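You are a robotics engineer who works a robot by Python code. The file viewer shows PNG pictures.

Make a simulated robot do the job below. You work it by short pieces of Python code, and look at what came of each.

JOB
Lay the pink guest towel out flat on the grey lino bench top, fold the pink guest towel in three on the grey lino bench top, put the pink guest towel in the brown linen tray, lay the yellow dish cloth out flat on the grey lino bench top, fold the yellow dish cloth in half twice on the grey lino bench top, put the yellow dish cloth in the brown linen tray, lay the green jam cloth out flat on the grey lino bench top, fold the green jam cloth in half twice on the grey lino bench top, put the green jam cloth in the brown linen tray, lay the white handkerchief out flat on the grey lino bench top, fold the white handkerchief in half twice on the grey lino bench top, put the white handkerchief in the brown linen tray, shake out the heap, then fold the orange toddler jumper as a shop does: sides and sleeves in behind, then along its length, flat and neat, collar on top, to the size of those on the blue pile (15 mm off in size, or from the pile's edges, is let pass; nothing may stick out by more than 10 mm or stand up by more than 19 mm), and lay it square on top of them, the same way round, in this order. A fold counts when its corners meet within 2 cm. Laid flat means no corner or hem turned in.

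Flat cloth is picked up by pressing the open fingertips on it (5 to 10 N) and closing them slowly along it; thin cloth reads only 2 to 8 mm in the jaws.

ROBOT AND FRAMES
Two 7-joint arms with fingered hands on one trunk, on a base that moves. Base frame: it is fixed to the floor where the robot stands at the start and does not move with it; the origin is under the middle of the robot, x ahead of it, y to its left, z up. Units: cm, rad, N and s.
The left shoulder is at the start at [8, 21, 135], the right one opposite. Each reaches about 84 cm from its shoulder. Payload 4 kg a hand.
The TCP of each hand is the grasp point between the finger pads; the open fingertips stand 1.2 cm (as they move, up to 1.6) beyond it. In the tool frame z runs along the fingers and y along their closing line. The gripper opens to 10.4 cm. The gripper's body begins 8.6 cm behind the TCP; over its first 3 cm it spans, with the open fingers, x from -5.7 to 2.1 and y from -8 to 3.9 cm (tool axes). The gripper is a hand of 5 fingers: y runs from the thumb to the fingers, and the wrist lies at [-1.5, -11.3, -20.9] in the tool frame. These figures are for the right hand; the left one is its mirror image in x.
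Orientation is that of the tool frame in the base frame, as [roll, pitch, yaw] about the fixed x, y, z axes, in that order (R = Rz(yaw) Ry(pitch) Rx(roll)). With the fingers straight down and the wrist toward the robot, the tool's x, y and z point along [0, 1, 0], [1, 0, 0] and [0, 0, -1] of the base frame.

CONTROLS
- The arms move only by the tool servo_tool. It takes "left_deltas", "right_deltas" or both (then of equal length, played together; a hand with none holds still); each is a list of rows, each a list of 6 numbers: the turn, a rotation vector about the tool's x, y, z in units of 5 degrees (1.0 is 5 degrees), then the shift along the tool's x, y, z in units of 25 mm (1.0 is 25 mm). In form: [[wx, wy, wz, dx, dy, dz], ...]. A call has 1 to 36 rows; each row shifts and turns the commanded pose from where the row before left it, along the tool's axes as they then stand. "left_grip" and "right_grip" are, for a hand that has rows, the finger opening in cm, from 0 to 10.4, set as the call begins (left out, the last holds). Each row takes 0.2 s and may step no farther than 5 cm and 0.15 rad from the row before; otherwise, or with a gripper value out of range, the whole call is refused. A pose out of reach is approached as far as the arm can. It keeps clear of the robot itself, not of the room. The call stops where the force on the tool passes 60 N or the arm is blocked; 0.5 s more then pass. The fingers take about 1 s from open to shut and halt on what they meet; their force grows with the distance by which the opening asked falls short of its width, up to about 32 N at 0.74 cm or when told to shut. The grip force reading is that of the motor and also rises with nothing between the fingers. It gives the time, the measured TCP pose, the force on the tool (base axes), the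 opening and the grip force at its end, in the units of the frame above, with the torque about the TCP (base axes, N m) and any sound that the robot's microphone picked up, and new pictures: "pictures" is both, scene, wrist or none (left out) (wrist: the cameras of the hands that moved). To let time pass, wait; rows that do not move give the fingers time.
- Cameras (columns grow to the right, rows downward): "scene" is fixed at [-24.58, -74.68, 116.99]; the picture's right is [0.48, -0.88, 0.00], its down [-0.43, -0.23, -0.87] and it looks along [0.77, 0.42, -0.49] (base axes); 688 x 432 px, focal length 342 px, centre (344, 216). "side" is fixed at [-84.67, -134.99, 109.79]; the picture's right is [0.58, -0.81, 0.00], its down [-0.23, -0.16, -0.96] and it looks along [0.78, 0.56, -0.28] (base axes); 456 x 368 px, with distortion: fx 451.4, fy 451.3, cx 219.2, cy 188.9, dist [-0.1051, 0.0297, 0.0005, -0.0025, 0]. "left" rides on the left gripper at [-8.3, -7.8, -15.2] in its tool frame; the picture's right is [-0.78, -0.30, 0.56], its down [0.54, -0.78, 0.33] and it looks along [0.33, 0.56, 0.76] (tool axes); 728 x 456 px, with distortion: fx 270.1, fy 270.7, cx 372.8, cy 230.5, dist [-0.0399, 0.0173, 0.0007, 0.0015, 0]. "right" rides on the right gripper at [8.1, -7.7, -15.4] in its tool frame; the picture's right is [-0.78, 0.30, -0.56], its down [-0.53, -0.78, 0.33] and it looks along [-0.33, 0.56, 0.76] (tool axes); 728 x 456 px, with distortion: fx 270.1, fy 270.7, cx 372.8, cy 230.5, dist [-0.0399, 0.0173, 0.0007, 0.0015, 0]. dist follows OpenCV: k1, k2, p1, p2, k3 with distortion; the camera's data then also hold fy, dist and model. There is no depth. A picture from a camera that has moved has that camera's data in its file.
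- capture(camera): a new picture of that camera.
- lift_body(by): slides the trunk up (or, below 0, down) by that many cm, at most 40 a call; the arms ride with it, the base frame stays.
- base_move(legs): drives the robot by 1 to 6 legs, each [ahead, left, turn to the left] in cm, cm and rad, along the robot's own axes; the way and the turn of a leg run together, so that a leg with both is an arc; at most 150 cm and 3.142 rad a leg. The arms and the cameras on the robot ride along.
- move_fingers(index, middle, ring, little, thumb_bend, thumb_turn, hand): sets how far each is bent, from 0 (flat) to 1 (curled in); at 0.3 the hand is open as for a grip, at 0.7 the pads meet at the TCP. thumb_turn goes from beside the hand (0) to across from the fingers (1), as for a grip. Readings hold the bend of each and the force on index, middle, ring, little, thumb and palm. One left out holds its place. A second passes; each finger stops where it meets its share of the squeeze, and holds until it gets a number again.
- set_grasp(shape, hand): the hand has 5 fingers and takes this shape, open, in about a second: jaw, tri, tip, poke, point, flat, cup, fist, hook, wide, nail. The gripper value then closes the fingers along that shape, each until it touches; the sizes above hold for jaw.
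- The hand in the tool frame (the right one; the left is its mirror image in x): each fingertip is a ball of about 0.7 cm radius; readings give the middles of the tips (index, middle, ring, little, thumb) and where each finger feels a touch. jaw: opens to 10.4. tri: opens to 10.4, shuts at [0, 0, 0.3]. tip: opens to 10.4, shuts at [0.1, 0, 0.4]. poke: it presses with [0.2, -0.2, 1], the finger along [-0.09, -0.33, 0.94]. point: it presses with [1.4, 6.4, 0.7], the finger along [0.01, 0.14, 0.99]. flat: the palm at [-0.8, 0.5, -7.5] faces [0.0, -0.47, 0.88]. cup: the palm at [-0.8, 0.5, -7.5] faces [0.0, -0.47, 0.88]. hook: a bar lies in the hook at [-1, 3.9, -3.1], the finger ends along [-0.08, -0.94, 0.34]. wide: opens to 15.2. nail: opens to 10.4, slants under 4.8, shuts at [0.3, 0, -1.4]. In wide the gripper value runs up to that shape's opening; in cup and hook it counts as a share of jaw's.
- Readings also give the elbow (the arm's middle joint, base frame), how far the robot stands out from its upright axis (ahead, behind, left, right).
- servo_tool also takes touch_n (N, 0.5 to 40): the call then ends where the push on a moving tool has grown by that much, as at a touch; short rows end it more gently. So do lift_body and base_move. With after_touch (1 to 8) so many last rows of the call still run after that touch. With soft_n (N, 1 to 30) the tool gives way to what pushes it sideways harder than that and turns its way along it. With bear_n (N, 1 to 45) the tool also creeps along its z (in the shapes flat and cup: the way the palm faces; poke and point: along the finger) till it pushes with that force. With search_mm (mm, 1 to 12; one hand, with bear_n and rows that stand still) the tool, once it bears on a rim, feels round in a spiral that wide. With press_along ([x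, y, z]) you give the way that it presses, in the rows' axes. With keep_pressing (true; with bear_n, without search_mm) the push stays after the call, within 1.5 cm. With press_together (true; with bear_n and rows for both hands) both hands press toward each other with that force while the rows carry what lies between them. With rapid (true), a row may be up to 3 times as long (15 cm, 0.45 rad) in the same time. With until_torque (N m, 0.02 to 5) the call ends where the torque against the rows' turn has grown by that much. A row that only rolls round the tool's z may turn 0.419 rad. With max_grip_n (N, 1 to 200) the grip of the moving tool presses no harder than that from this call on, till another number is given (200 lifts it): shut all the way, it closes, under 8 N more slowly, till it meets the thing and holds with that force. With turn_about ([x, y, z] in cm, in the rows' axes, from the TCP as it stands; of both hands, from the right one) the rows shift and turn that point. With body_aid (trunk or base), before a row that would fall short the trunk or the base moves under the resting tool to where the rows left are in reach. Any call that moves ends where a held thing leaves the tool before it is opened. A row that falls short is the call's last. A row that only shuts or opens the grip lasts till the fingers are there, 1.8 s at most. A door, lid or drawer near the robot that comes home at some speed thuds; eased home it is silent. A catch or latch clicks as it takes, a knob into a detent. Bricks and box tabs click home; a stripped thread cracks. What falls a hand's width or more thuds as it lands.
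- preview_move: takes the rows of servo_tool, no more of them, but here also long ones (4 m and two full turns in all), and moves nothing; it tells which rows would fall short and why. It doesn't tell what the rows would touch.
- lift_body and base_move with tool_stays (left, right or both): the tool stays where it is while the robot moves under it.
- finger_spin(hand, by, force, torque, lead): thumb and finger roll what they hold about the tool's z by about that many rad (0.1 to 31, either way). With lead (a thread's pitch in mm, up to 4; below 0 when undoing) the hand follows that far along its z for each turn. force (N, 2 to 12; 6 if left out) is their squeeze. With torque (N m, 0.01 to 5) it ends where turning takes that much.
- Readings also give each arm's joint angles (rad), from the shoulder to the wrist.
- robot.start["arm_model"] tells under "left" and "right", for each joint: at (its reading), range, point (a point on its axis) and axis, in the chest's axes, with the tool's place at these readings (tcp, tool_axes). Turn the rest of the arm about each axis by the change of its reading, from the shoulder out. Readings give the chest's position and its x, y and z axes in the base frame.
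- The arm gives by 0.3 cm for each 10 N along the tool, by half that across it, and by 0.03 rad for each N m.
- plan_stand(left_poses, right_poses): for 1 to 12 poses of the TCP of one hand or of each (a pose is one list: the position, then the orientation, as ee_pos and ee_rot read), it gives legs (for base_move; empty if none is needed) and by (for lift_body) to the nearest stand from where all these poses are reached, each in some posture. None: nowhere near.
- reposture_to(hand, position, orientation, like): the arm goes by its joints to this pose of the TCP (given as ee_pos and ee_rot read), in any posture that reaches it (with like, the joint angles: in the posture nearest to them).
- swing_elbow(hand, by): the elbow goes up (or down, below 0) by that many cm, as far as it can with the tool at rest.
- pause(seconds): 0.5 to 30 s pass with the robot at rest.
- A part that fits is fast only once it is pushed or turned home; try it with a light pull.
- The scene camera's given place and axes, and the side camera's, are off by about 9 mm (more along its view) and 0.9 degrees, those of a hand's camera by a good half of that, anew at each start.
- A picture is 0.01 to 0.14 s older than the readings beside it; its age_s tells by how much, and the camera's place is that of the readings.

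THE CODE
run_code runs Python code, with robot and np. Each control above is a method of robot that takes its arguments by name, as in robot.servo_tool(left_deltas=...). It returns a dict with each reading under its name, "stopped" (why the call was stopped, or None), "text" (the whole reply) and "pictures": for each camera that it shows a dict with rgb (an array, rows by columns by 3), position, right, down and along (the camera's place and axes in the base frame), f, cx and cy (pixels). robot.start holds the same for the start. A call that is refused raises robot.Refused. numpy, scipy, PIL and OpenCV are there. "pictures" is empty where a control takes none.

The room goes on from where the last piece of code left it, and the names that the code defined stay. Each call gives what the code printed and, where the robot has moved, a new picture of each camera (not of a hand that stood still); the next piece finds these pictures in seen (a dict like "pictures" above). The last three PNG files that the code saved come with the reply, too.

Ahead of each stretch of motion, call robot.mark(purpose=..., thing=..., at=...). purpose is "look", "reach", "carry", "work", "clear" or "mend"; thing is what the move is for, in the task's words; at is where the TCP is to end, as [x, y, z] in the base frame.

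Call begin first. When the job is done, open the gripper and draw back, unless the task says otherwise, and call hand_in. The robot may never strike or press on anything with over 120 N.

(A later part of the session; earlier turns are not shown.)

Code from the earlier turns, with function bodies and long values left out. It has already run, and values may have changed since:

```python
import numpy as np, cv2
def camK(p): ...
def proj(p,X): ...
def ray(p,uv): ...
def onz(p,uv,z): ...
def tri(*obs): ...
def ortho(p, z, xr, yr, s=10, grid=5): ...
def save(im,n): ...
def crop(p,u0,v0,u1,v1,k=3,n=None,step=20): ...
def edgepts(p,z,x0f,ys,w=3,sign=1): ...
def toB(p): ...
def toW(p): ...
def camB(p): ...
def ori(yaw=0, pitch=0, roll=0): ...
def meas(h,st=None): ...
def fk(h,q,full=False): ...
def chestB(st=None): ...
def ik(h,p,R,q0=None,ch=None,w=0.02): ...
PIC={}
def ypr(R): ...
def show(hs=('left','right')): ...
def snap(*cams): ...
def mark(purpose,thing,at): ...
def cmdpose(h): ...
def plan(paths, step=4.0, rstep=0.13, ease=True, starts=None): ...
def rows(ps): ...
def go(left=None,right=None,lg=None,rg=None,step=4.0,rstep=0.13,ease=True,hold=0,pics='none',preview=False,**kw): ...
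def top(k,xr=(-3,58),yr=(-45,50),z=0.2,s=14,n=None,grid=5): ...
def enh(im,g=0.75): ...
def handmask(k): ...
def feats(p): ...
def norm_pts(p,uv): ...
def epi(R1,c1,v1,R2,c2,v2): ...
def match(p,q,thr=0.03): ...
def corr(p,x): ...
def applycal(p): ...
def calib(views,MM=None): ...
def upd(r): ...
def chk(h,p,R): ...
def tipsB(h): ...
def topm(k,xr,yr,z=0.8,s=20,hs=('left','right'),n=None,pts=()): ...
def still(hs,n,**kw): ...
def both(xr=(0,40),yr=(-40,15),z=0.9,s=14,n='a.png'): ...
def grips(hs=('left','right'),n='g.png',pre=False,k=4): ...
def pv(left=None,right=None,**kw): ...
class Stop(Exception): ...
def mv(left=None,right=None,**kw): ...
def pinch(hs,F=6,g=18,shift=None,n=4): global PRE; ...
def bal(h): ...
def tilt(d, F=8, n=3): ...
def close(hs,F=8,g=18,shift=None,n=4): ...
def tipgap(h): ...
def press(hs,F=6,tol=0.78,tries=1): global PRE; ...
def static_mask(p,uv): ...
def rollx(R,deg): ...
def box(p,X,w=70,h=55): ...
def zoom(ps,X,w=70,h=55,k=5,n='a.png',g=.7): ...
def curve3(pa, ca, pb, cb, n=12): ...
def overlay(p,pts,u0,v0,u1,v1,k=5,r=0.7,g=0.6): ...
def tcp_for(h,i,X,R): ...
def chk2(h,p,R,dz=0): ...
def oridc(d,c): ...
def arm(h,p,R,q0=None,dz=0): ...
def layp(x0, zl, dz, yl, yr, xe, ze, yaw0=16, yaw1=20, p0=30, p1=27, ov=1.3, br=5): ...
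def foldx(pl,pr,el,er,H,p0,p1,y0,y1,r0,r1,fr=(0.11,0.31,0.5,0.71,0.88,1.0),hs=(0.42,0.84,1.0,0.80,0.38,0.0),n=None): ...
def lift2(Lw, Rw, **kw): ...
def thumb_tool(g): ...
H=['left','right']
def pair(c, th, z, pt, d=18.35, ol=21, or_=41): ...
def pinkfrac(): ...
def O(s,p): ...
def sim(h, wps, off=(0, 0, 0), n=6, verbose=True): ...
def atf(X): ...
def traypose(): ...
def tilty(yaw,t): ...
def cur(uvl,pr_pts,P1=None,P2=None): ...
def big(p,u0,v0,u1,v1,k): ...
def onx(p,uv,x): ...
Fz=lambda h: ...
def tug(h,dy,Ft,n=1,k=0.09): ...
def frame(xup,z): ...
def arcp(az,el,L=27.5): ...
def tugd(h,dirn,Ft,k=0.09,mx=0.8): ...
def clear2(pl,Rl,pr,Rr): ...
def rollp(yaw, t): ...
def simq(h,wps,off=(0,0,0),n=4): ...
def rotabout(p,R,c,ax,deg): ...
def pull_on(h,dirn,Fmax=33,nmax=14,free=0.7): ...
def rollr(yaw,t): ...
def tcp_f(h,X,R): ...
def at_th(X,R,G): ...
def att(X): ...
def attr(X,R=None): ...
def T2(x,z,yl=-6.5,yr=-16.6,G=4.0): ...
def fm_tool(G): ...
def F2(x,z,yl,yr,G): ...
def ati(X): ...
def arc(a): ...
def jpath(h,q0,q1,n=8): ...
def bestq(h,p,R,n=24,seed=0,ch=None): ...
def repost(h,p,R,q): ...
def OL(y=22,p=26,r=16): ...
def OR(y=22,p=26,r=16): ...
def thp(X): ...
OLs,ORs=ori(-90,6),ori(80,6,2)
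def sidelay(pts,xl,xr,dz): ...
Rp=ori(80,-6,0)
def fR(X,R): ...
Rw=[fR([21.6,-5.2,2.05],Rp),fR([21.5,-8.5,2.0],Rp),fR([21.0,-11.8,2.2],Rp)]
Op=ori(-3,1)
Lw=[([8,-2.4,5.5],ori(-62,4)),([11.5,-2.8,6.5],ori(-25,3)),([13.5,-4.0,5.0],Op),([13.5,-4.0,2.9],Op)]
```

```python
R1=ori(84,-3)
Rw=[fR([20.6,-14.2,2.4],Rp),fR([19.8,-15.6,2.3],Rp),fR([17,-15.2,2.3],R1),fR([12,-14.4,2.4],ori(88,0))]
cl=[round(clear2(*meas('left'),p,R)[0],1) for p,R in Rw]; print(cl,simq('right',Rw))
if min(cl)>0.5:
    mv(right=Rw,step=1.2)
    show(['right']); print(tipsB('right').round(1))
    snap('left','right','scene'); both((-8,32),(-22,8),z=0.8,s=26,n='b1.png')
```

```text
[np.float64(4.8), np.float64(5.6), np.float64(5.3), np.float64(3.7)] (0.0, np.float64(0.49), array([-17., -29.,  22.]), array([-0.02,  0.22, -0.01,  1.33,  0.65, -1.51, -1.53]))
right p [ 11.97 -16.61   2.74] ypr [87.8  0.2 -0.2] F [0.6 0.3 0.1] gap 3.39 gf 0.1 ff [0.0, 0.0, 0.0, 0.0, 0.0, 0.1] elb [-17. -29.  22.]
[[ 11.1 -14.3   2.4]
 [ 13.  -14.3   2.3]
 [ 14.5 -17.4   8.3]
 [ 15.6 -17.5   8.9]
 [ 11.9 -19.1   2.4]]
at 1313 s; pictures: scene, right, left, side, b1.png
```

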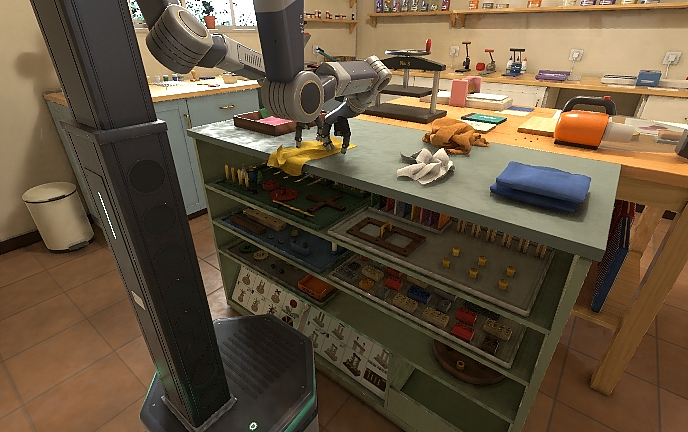

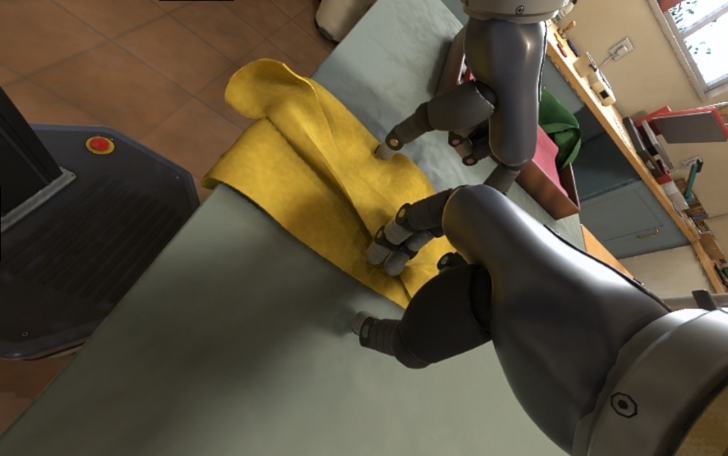

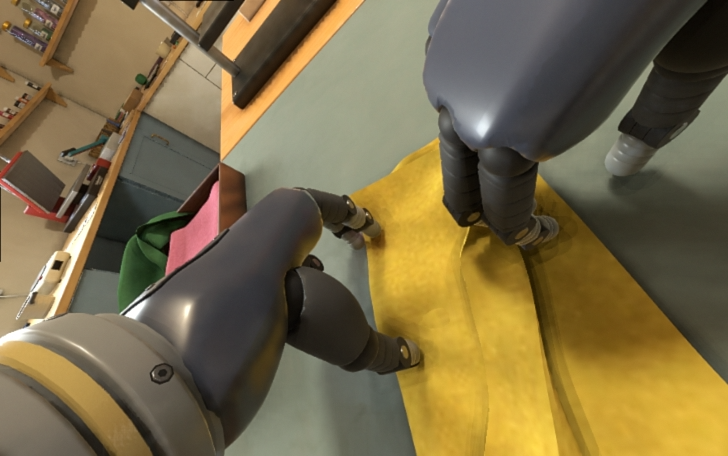

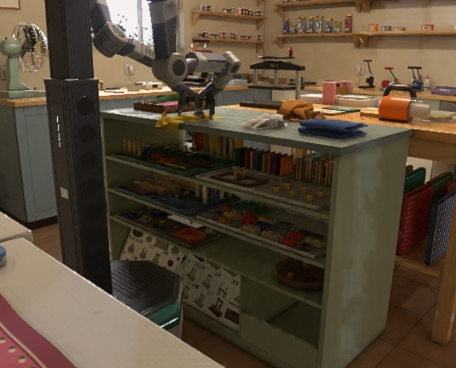

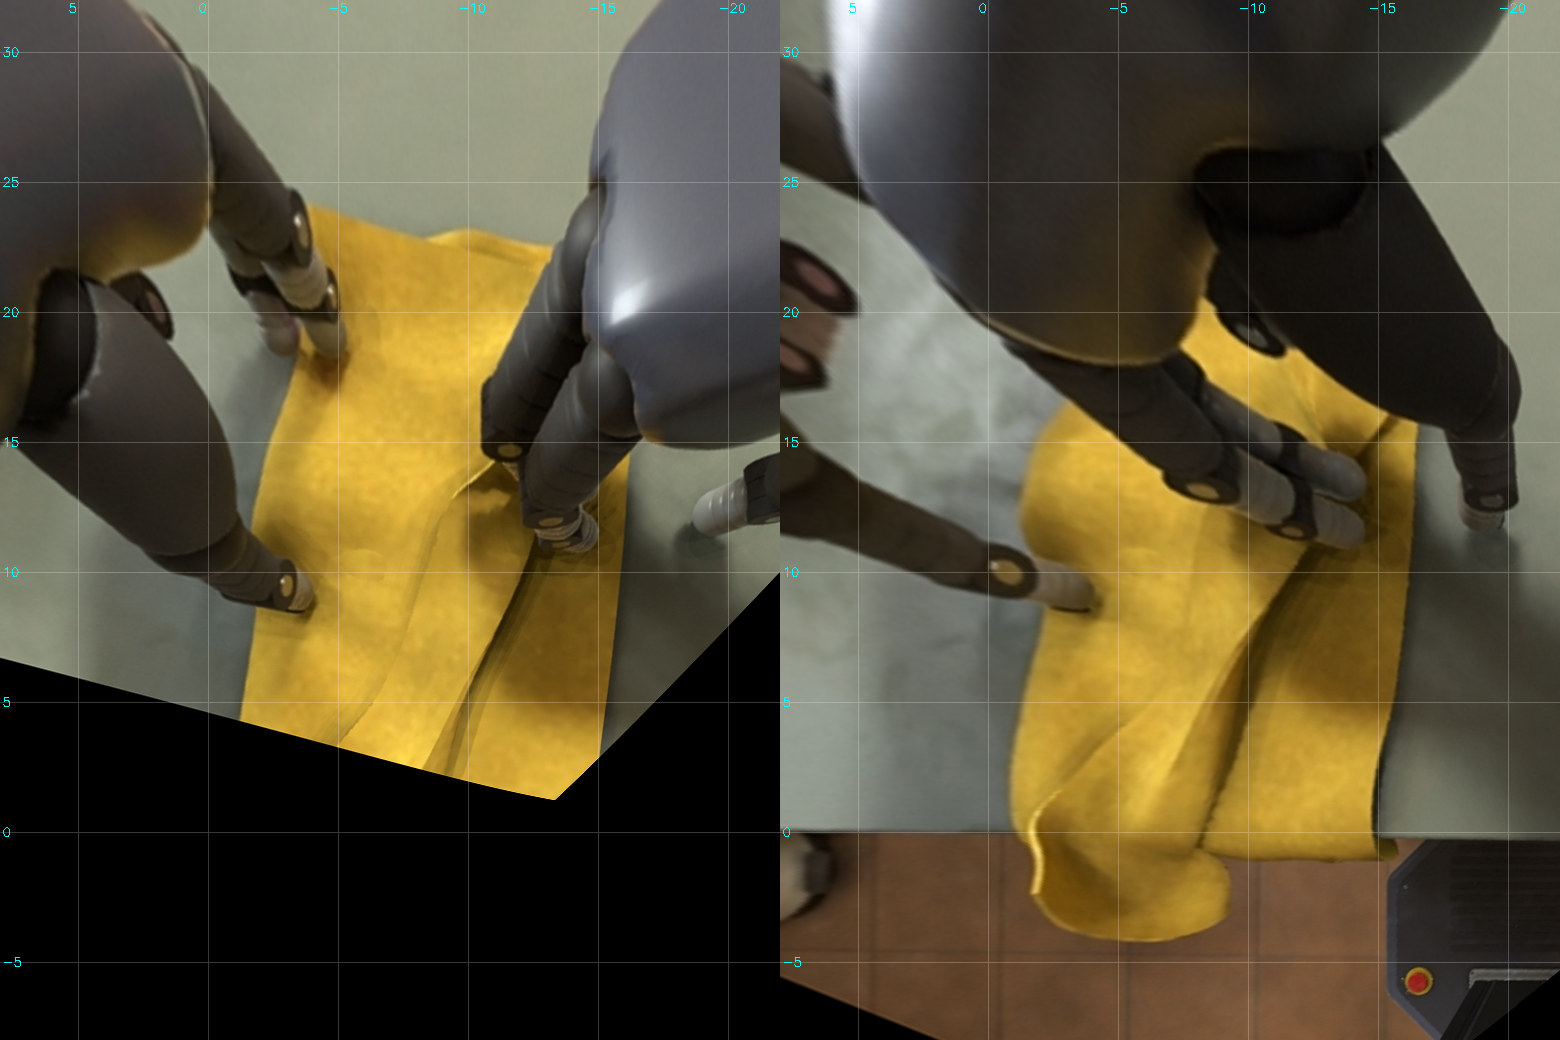

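```python
snap('side')
save(np.hstack([enh(crop(PIC['right'],190,40,390,220,5,step=10),0.8),enh(crop(PIC['scene'],255,110,345,185,10,step=10),0.8).repeat(1,0) if False else cv2.copyMakeBorder(enh(crop(PIC['scene'],255,110,345,185,10,step=10),0.8),0,150,0,0,0)]),'a1.png')
save(enh(crop(PIC['side'],145,95,225,135,16,step=10),0.8),'b1.png')
```

```text
at 1313 s; pictures: a1.png, b1.png
```

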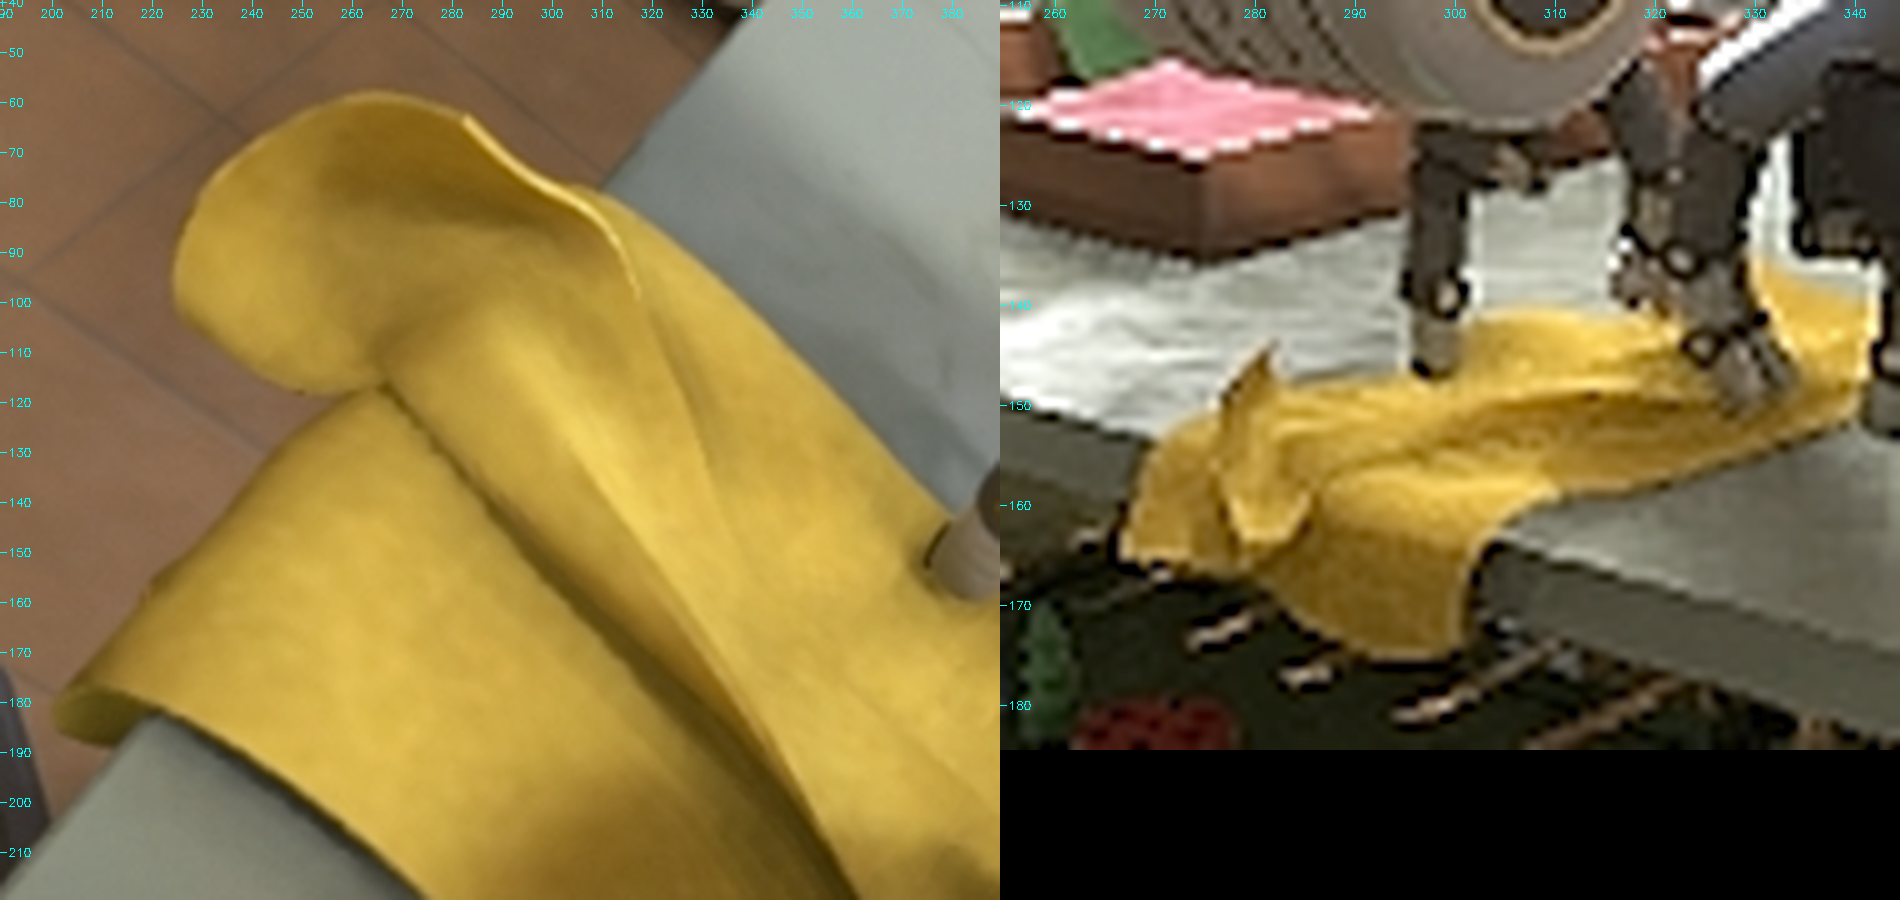

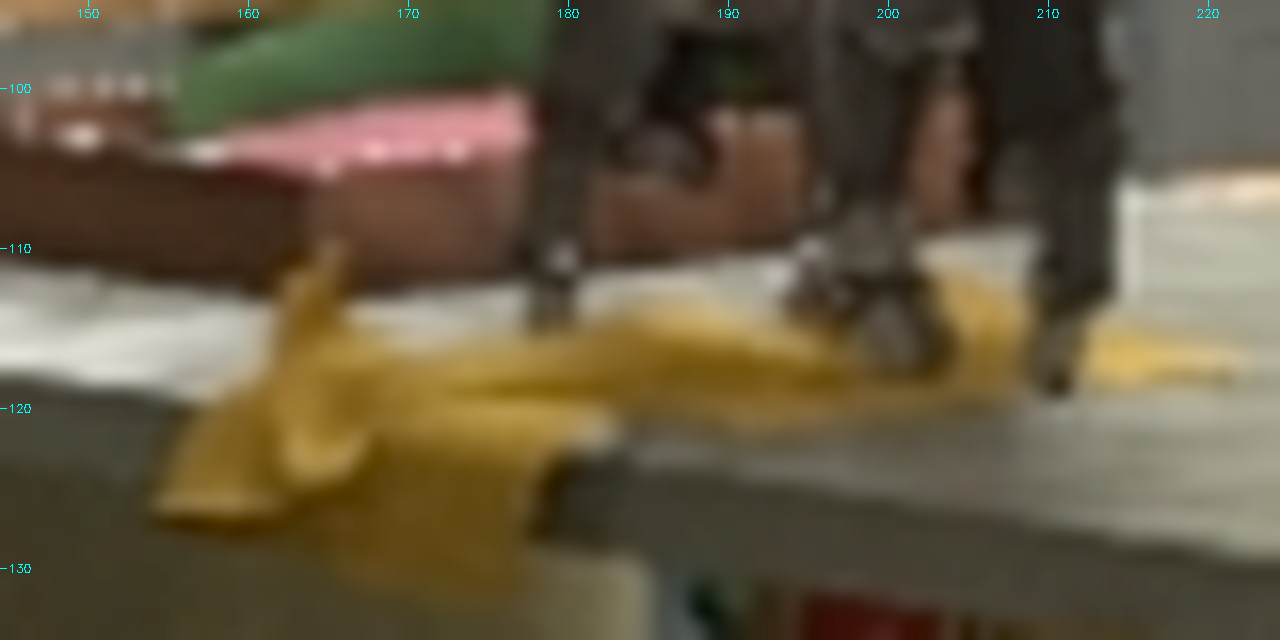

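```python
print(tri((PIC['right'],(283,63)),(PIC['scene'],(282,144))),tri((PIC['right'],(283,63)),(PIC['side'],(165,110))))
mark('mend','yellow dish cloth',[19,-3.5,2.3])
mv(right=[([12,-17.2,5.5],ori(88,2)),([9,-20,8],ori(88,14))],step=2.5)
p,R=cmdpose('left'); pm=meas('left')[0]
print(p.round(2),pm.round(2))
mv(left=[([p[0]+5.6,p[1]-0.3,p[2]],ori(2,0))],step=0.9,bear_n=5)
show(H); print(bal('left'))
snap('left','right','scene'); both((-8,32),(-22,8),z=0.8,s=26,n='b1.png')
```

```text
(array([-1.00325951, -6.95197937,  4.18207306]), [0.5, 0.5]) (array([-1.00635856, -6.45553181,  3.79822245]), [0.55, 0.55])
[13.62 -4.04  2.14] [13.63 -4.05  2.26]
left p [19.31 -4.33  2.22] ypr [1.8 0.3 0.1] F [-1.2  0.9  4. ] gap 8.3 gf 0.6 ff [0.0, 0.0, 0.0, 0.0, 0.0, 0.0] elb [-20. -11.  33.]
right p [  8.99 -20.01   8.  ] ypr [88.  13.9  0.1] F [-0.1 -1.2 -0.1] gap 3.39 gf 0.0 ff [0.0, 0.1, 0.1, 0.1, 0.0, 0.0] elb [-19. -29.  22.]
(4.0, -0.02, -0.83)
at 1316 s; pictures: scene, right, left, side, b1.png
```

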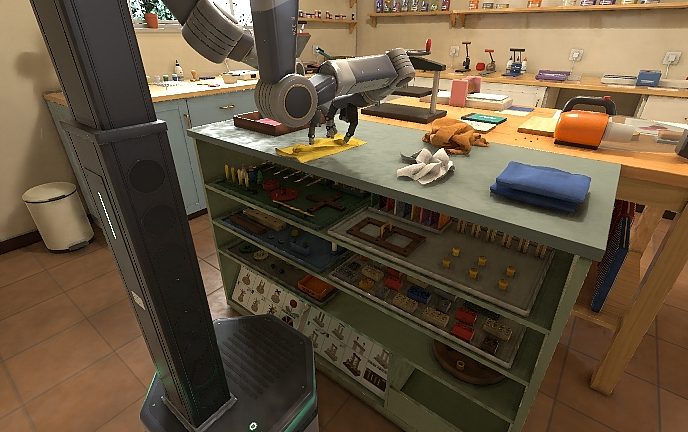

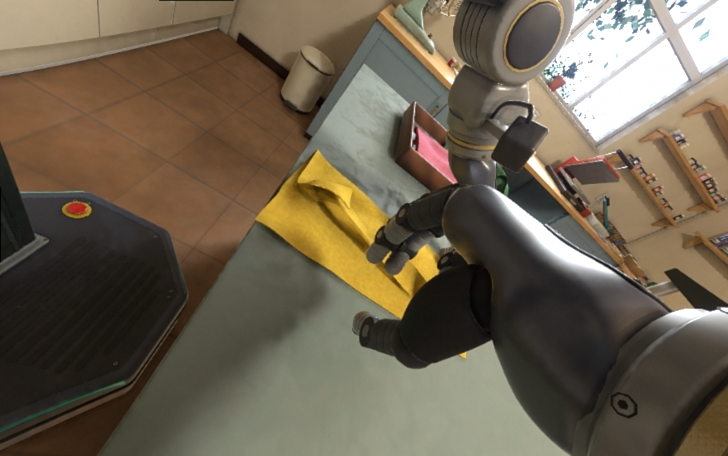

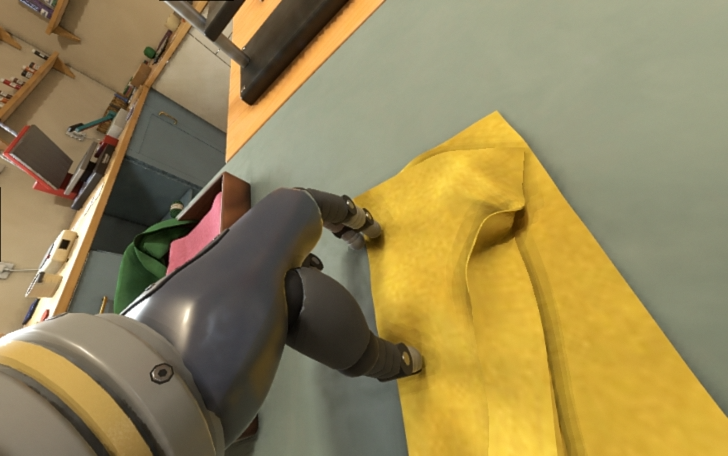

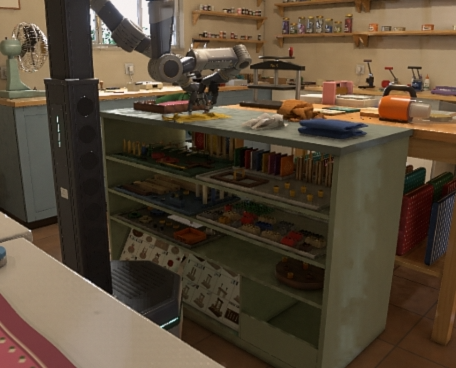

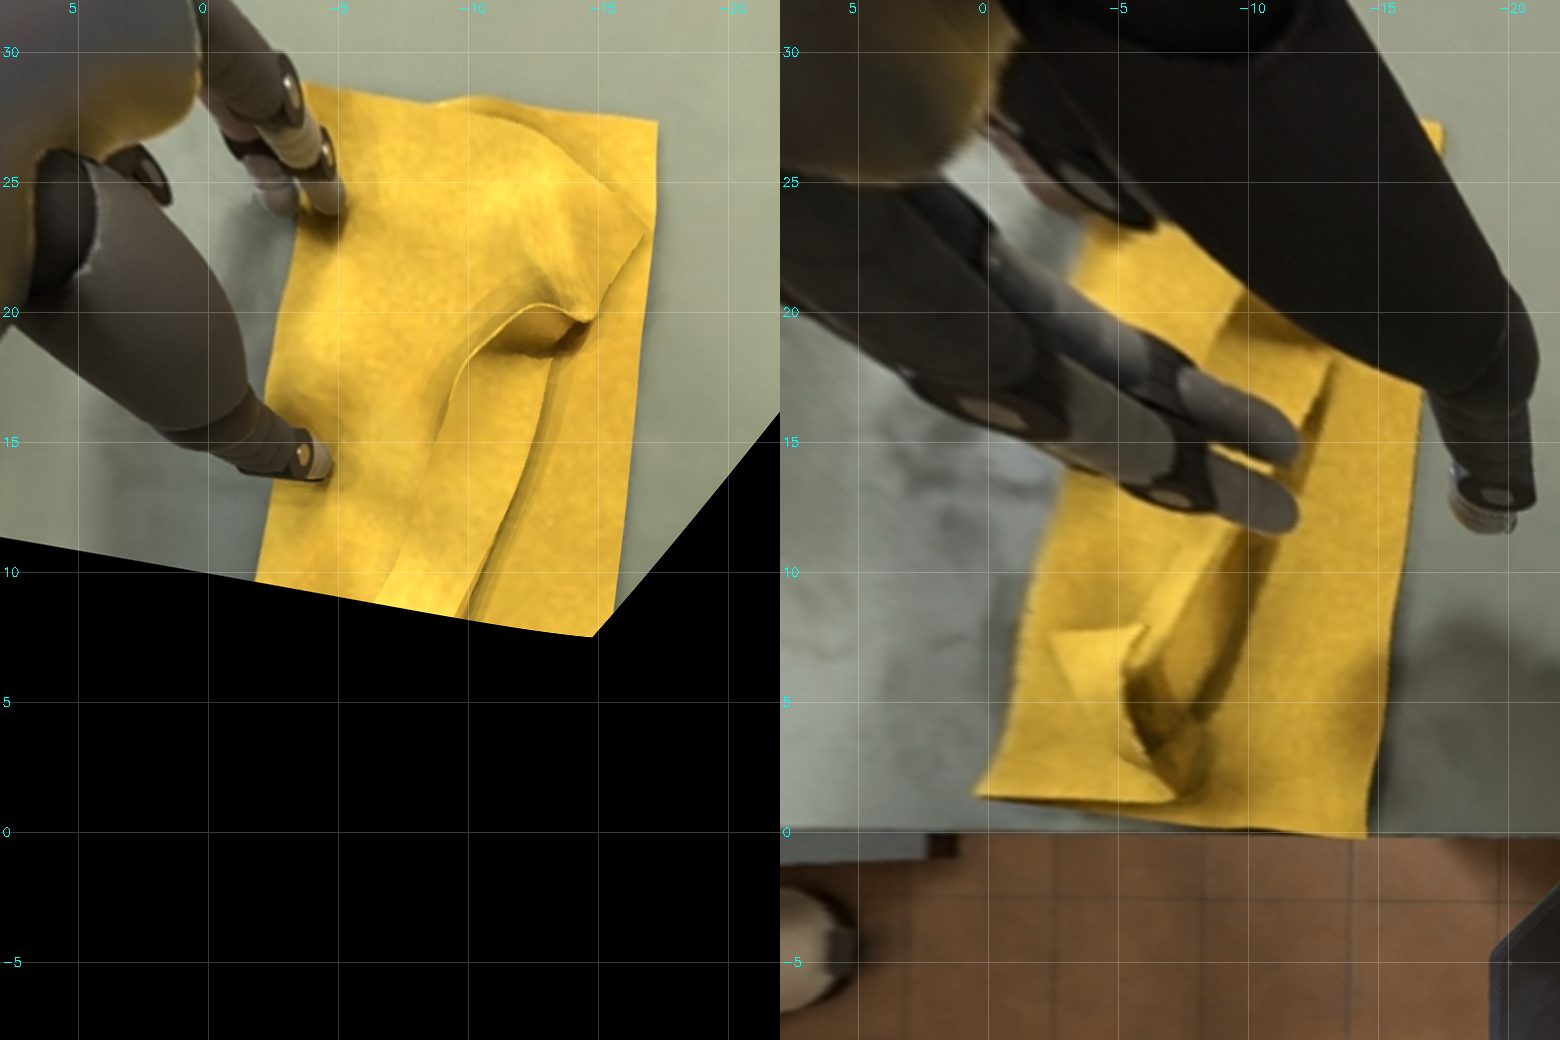

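```python
snap('side')
save(np.hstack([enh(crop(PIC['right'],250,140,400,280,6,step=10),0.8),cv2.copyMakeBorder(enh(crop(PIC['scene'],270,115,370,175,10,step=10),0.8),0,240,0,0,0)]),'a1.png')
save(enh(crop(PIC['side'],155,95,235,135,16,step=10),0.8),'b1.png')
```

```text
at 1316 s; pictures: a1.png, b1.png
```

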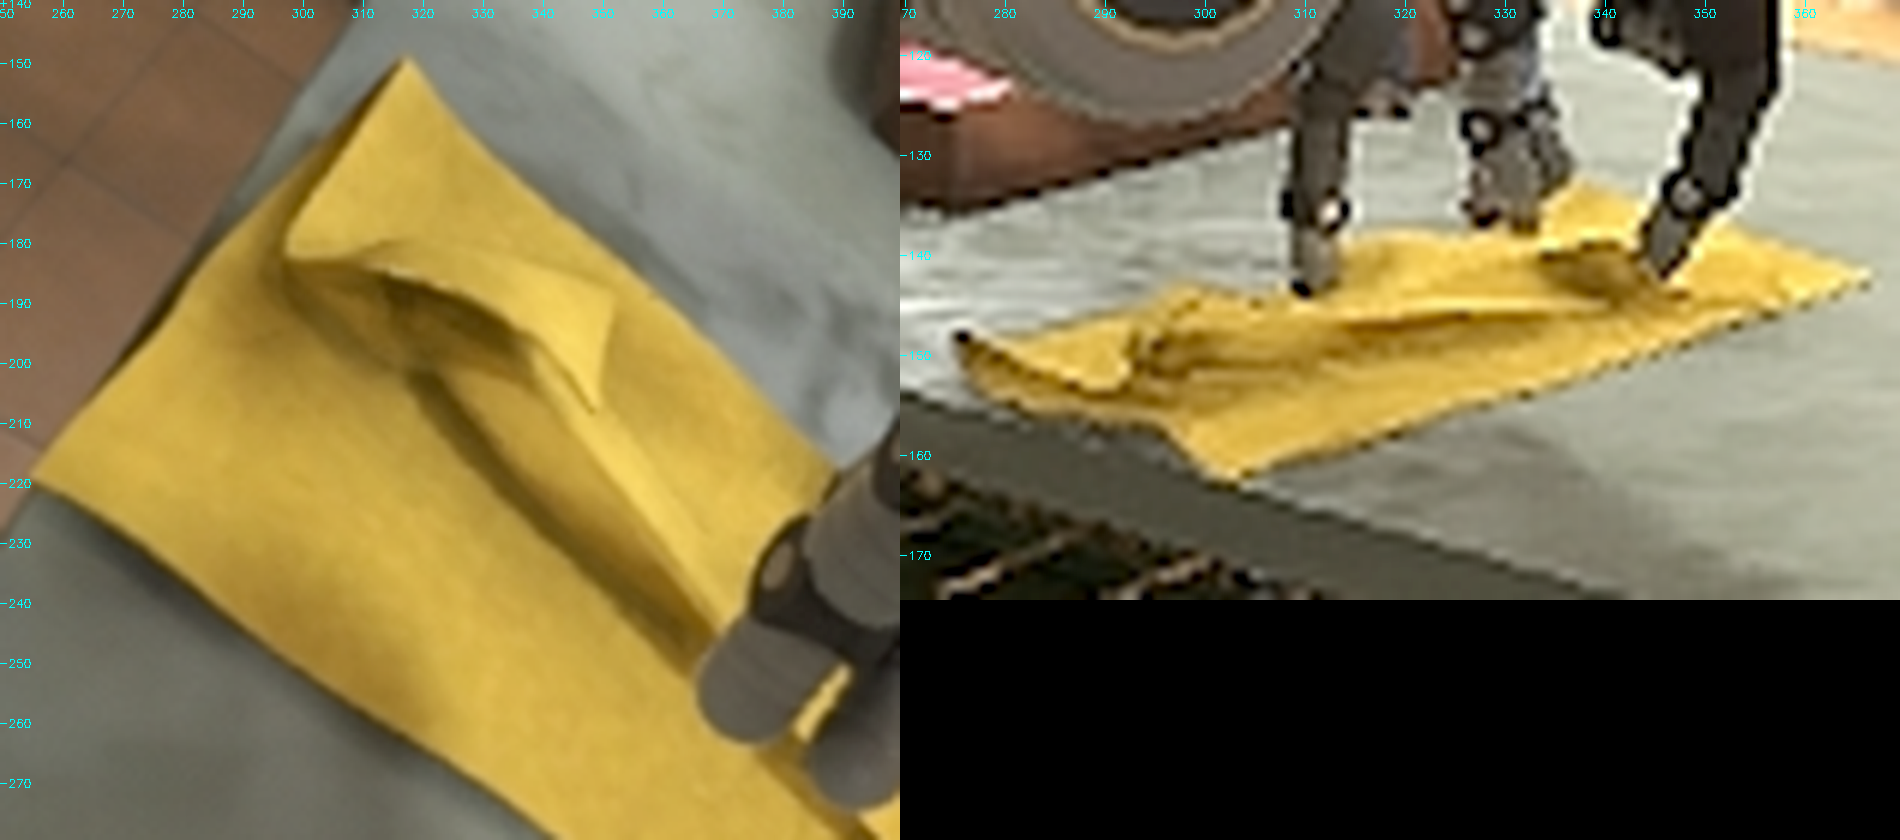

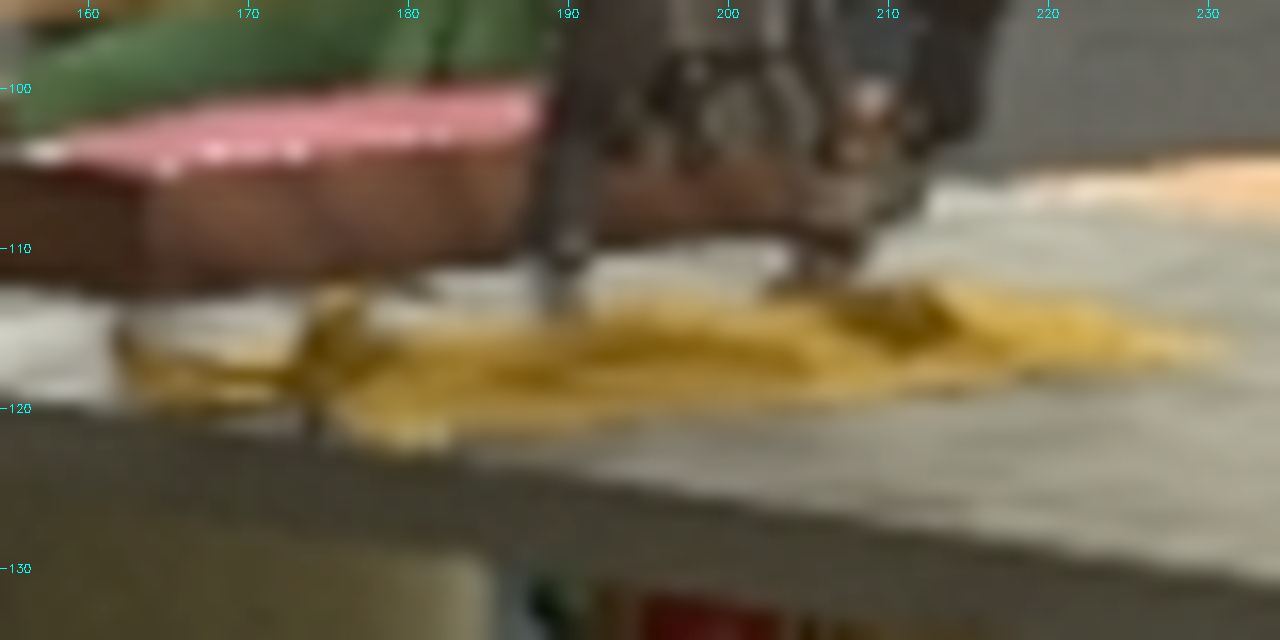

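```python
KR0=PIC['right']
Op=ori(-62,26)
Lw=[([19,-4,5.5],ori(0,2)),([14,-2,7.5],ori(-35,16)),(at_th([10.8,-2.0,4.3],Op,0.4),Op)]
Rs=ori(62,32)
Rw=[([8.5,-19,8],ori(84,16)),([6.5,-15,7.5],ori(72,24)),(at_th([4.6,-10.5,6.2],Rs,0.4),Rs)]
cl=[round(clear2(p,R,q,Q)[0],1) for (p,R),(q,Q) in zip(Lw,Rw)]; print(cl,simq('left',Lw),simq('right',Rw))
mark('mend','yellow dish cloth',Lw[-1][0])
mv(left=Lw[:1],step=2.5)
mv(left=Lw[1:],right=Rw[1:],lg=0.5,rg=0.5,step=2.5)
show(H); snap('left','right','scene')
save(np.hstack([enh(crop(PIC['left'],340,180,520,360,5,step=10),0.8),enh(crop(PIC['right'],250,170,430,350,5,step=10),0.8)]),'a1.png')
both((-5,20),(-20,5),z=1.5,s=36,n='b1.png')
```

```text
[np.float64(2.3), np.float64(8.7), np.float64(4.3)] (0.0, np.float64(0.15), array([-26.,   8.,  23.]), array([ 1.13, -0.16, -0.88,  1.48,  1.01, -1.26, -1.63])) (0.0, np.float64(0.27), array([-33., -28.,  24.]), array([ 0.11, -0.33, -0.07,  1.64,  1.26, -1.06, -1.66]))
left p [11.1  -2.47  5.1 ] ypr [-62.   26.2  -0.2] F [-0.1  0.8  0.5] gap 0.46 gf 0.1 ff [0.1, 0.0, 0.0, 0.0, 0.0, 0.1] elb [-26.   9.  22.]
right p [  4.85 -10.04   6.98] ypr [61.9 32.1  0. ] F [ 0.2  0.9 -0.2] gap 0.72 gf 0.1 ff [0.1, 0.1, 0.1, 0.1, 0.0, 0.1] elb [-33. -28.  24.]
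at 1320 s; pictures: scene, right, left, side, a1.png, b1.png
```

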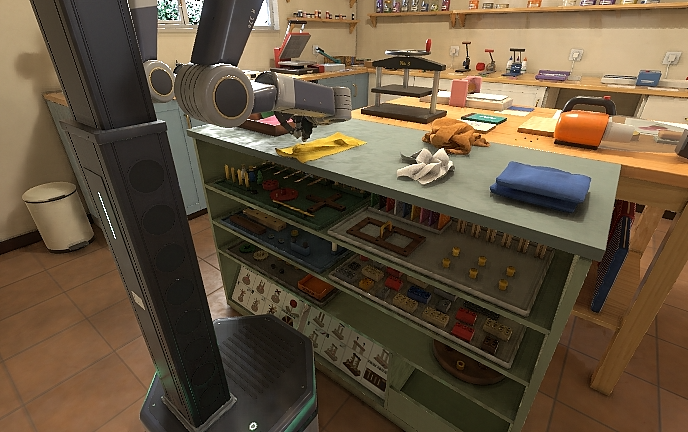

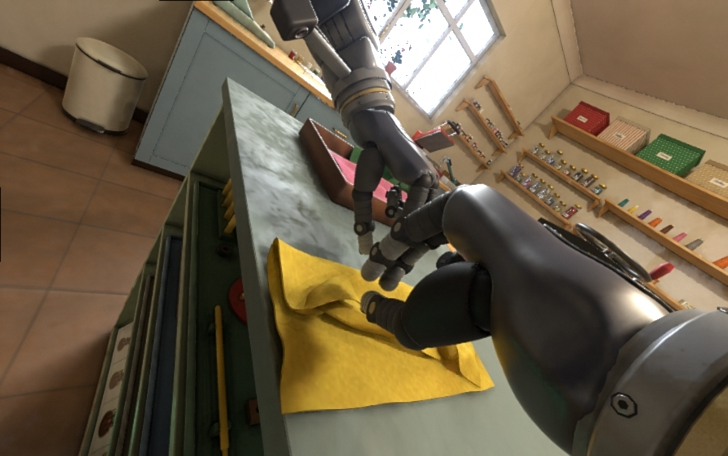

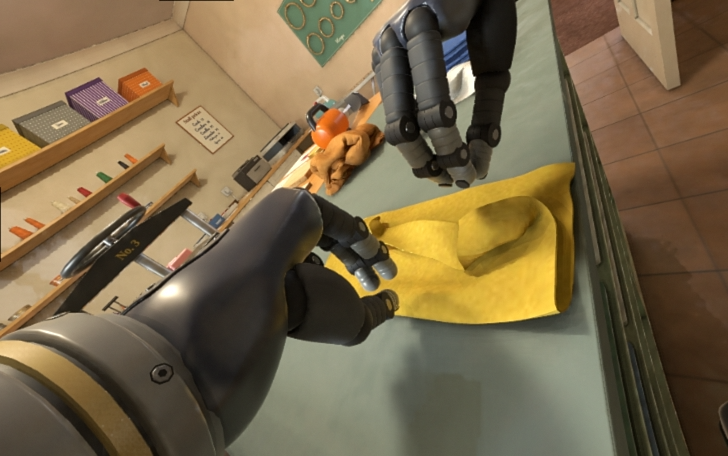

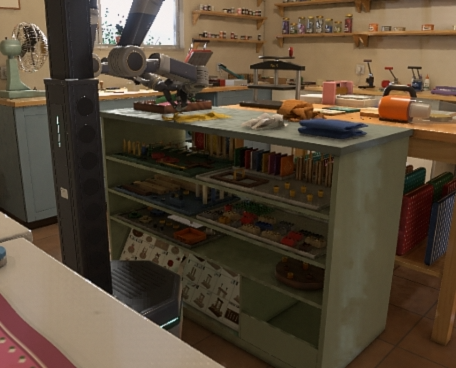

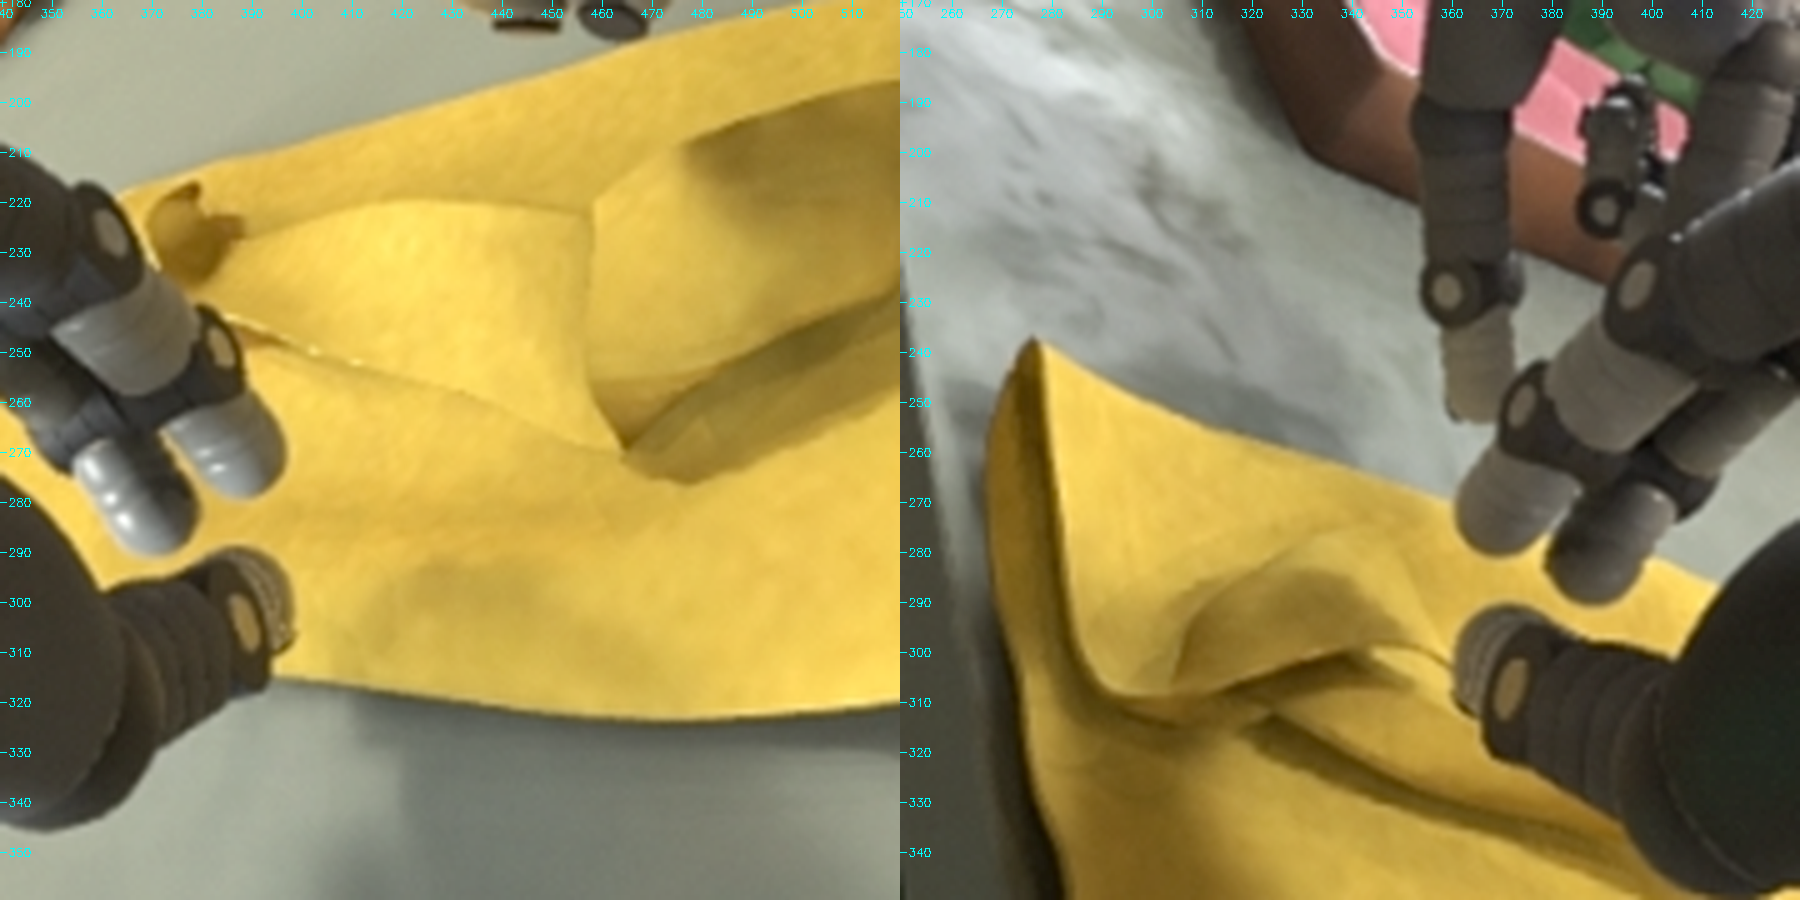

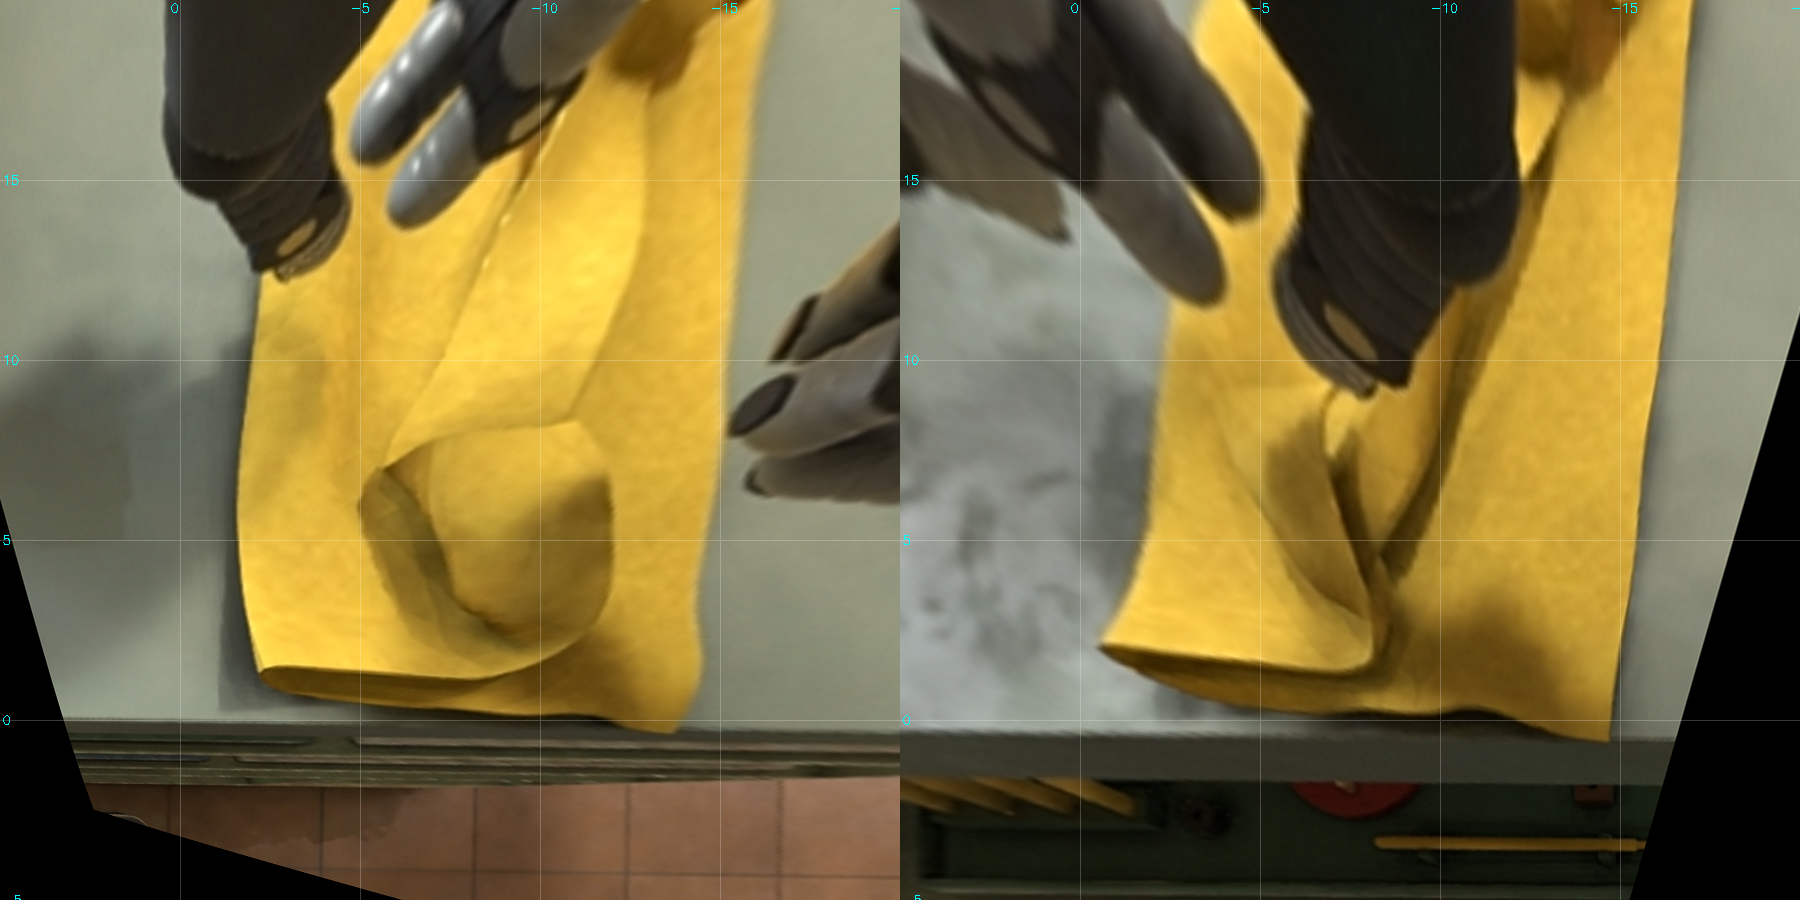

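```python
Kc,res=tri((PIC['left'],(458,220)),(KR0,(348,208))); print(Kc.round(1),res)
def thT(h,X,R): return (tcp_for(h,4,X,R),R)
S0=Kc+np.array([-1.3,0.9,0])
mv(left=[thT('left',[10.6,-3.2,2.2],Op)],right=[thT('right',[S0[0]-0.3,S0[1]-0.3,4.8],Rs)],step=1.5)
still(['left'],4,bear_n=4,keep_pressing=True)
print(clear2(*meas('left'),*thT('right',[S0[0],S0[1],2.5],Rs)))
mark('mend','yellow dish cloth',[1.5,-13,2.9])
Rw=[thT('right',[S0[0],S0[1],3.3],Rs),thT('right',[S0[0]-0.6,S0[1]-0.7,2.35],Rs),thT('right',[3.3,-10.9,2.05],Rs)]
mv(right=Rw,step=0.7)
show(H); print(tipsB('right')[4].round(1)); snap('left','right','scene')
both((-5,20),(-20,5),z=1.2,s=36,n='b1.png')
```

```text
[ 7.  -9.   3.2] [0.06, 0.06]
(np.float64(0.055197162731513316), 1, 2)
left p [10.68 -4.07  2.7 ] ypr [-61.9  26.4  -0.1] F [ 0.6 -0.7  5.4] gap 0.54 gf 0.1 ff [0.0, 0.1, 0.0, 0.0, 0.0, 0.0] elb [-26.   9.  23.]
right p [  3.81 -10.1    2.94] ypr [62.  32.1 -0.1] F [0.3 0.7 0.1] gap 0.34 gf 0.1 ff [0.0, 0.1, 0.0, 0.0, 0.0, 0.1] elb [-33. -28.  24.]
[  3.5 -10.7   2.1]
at 1325 s; pictures: scene, right, left, side, b1.png
```

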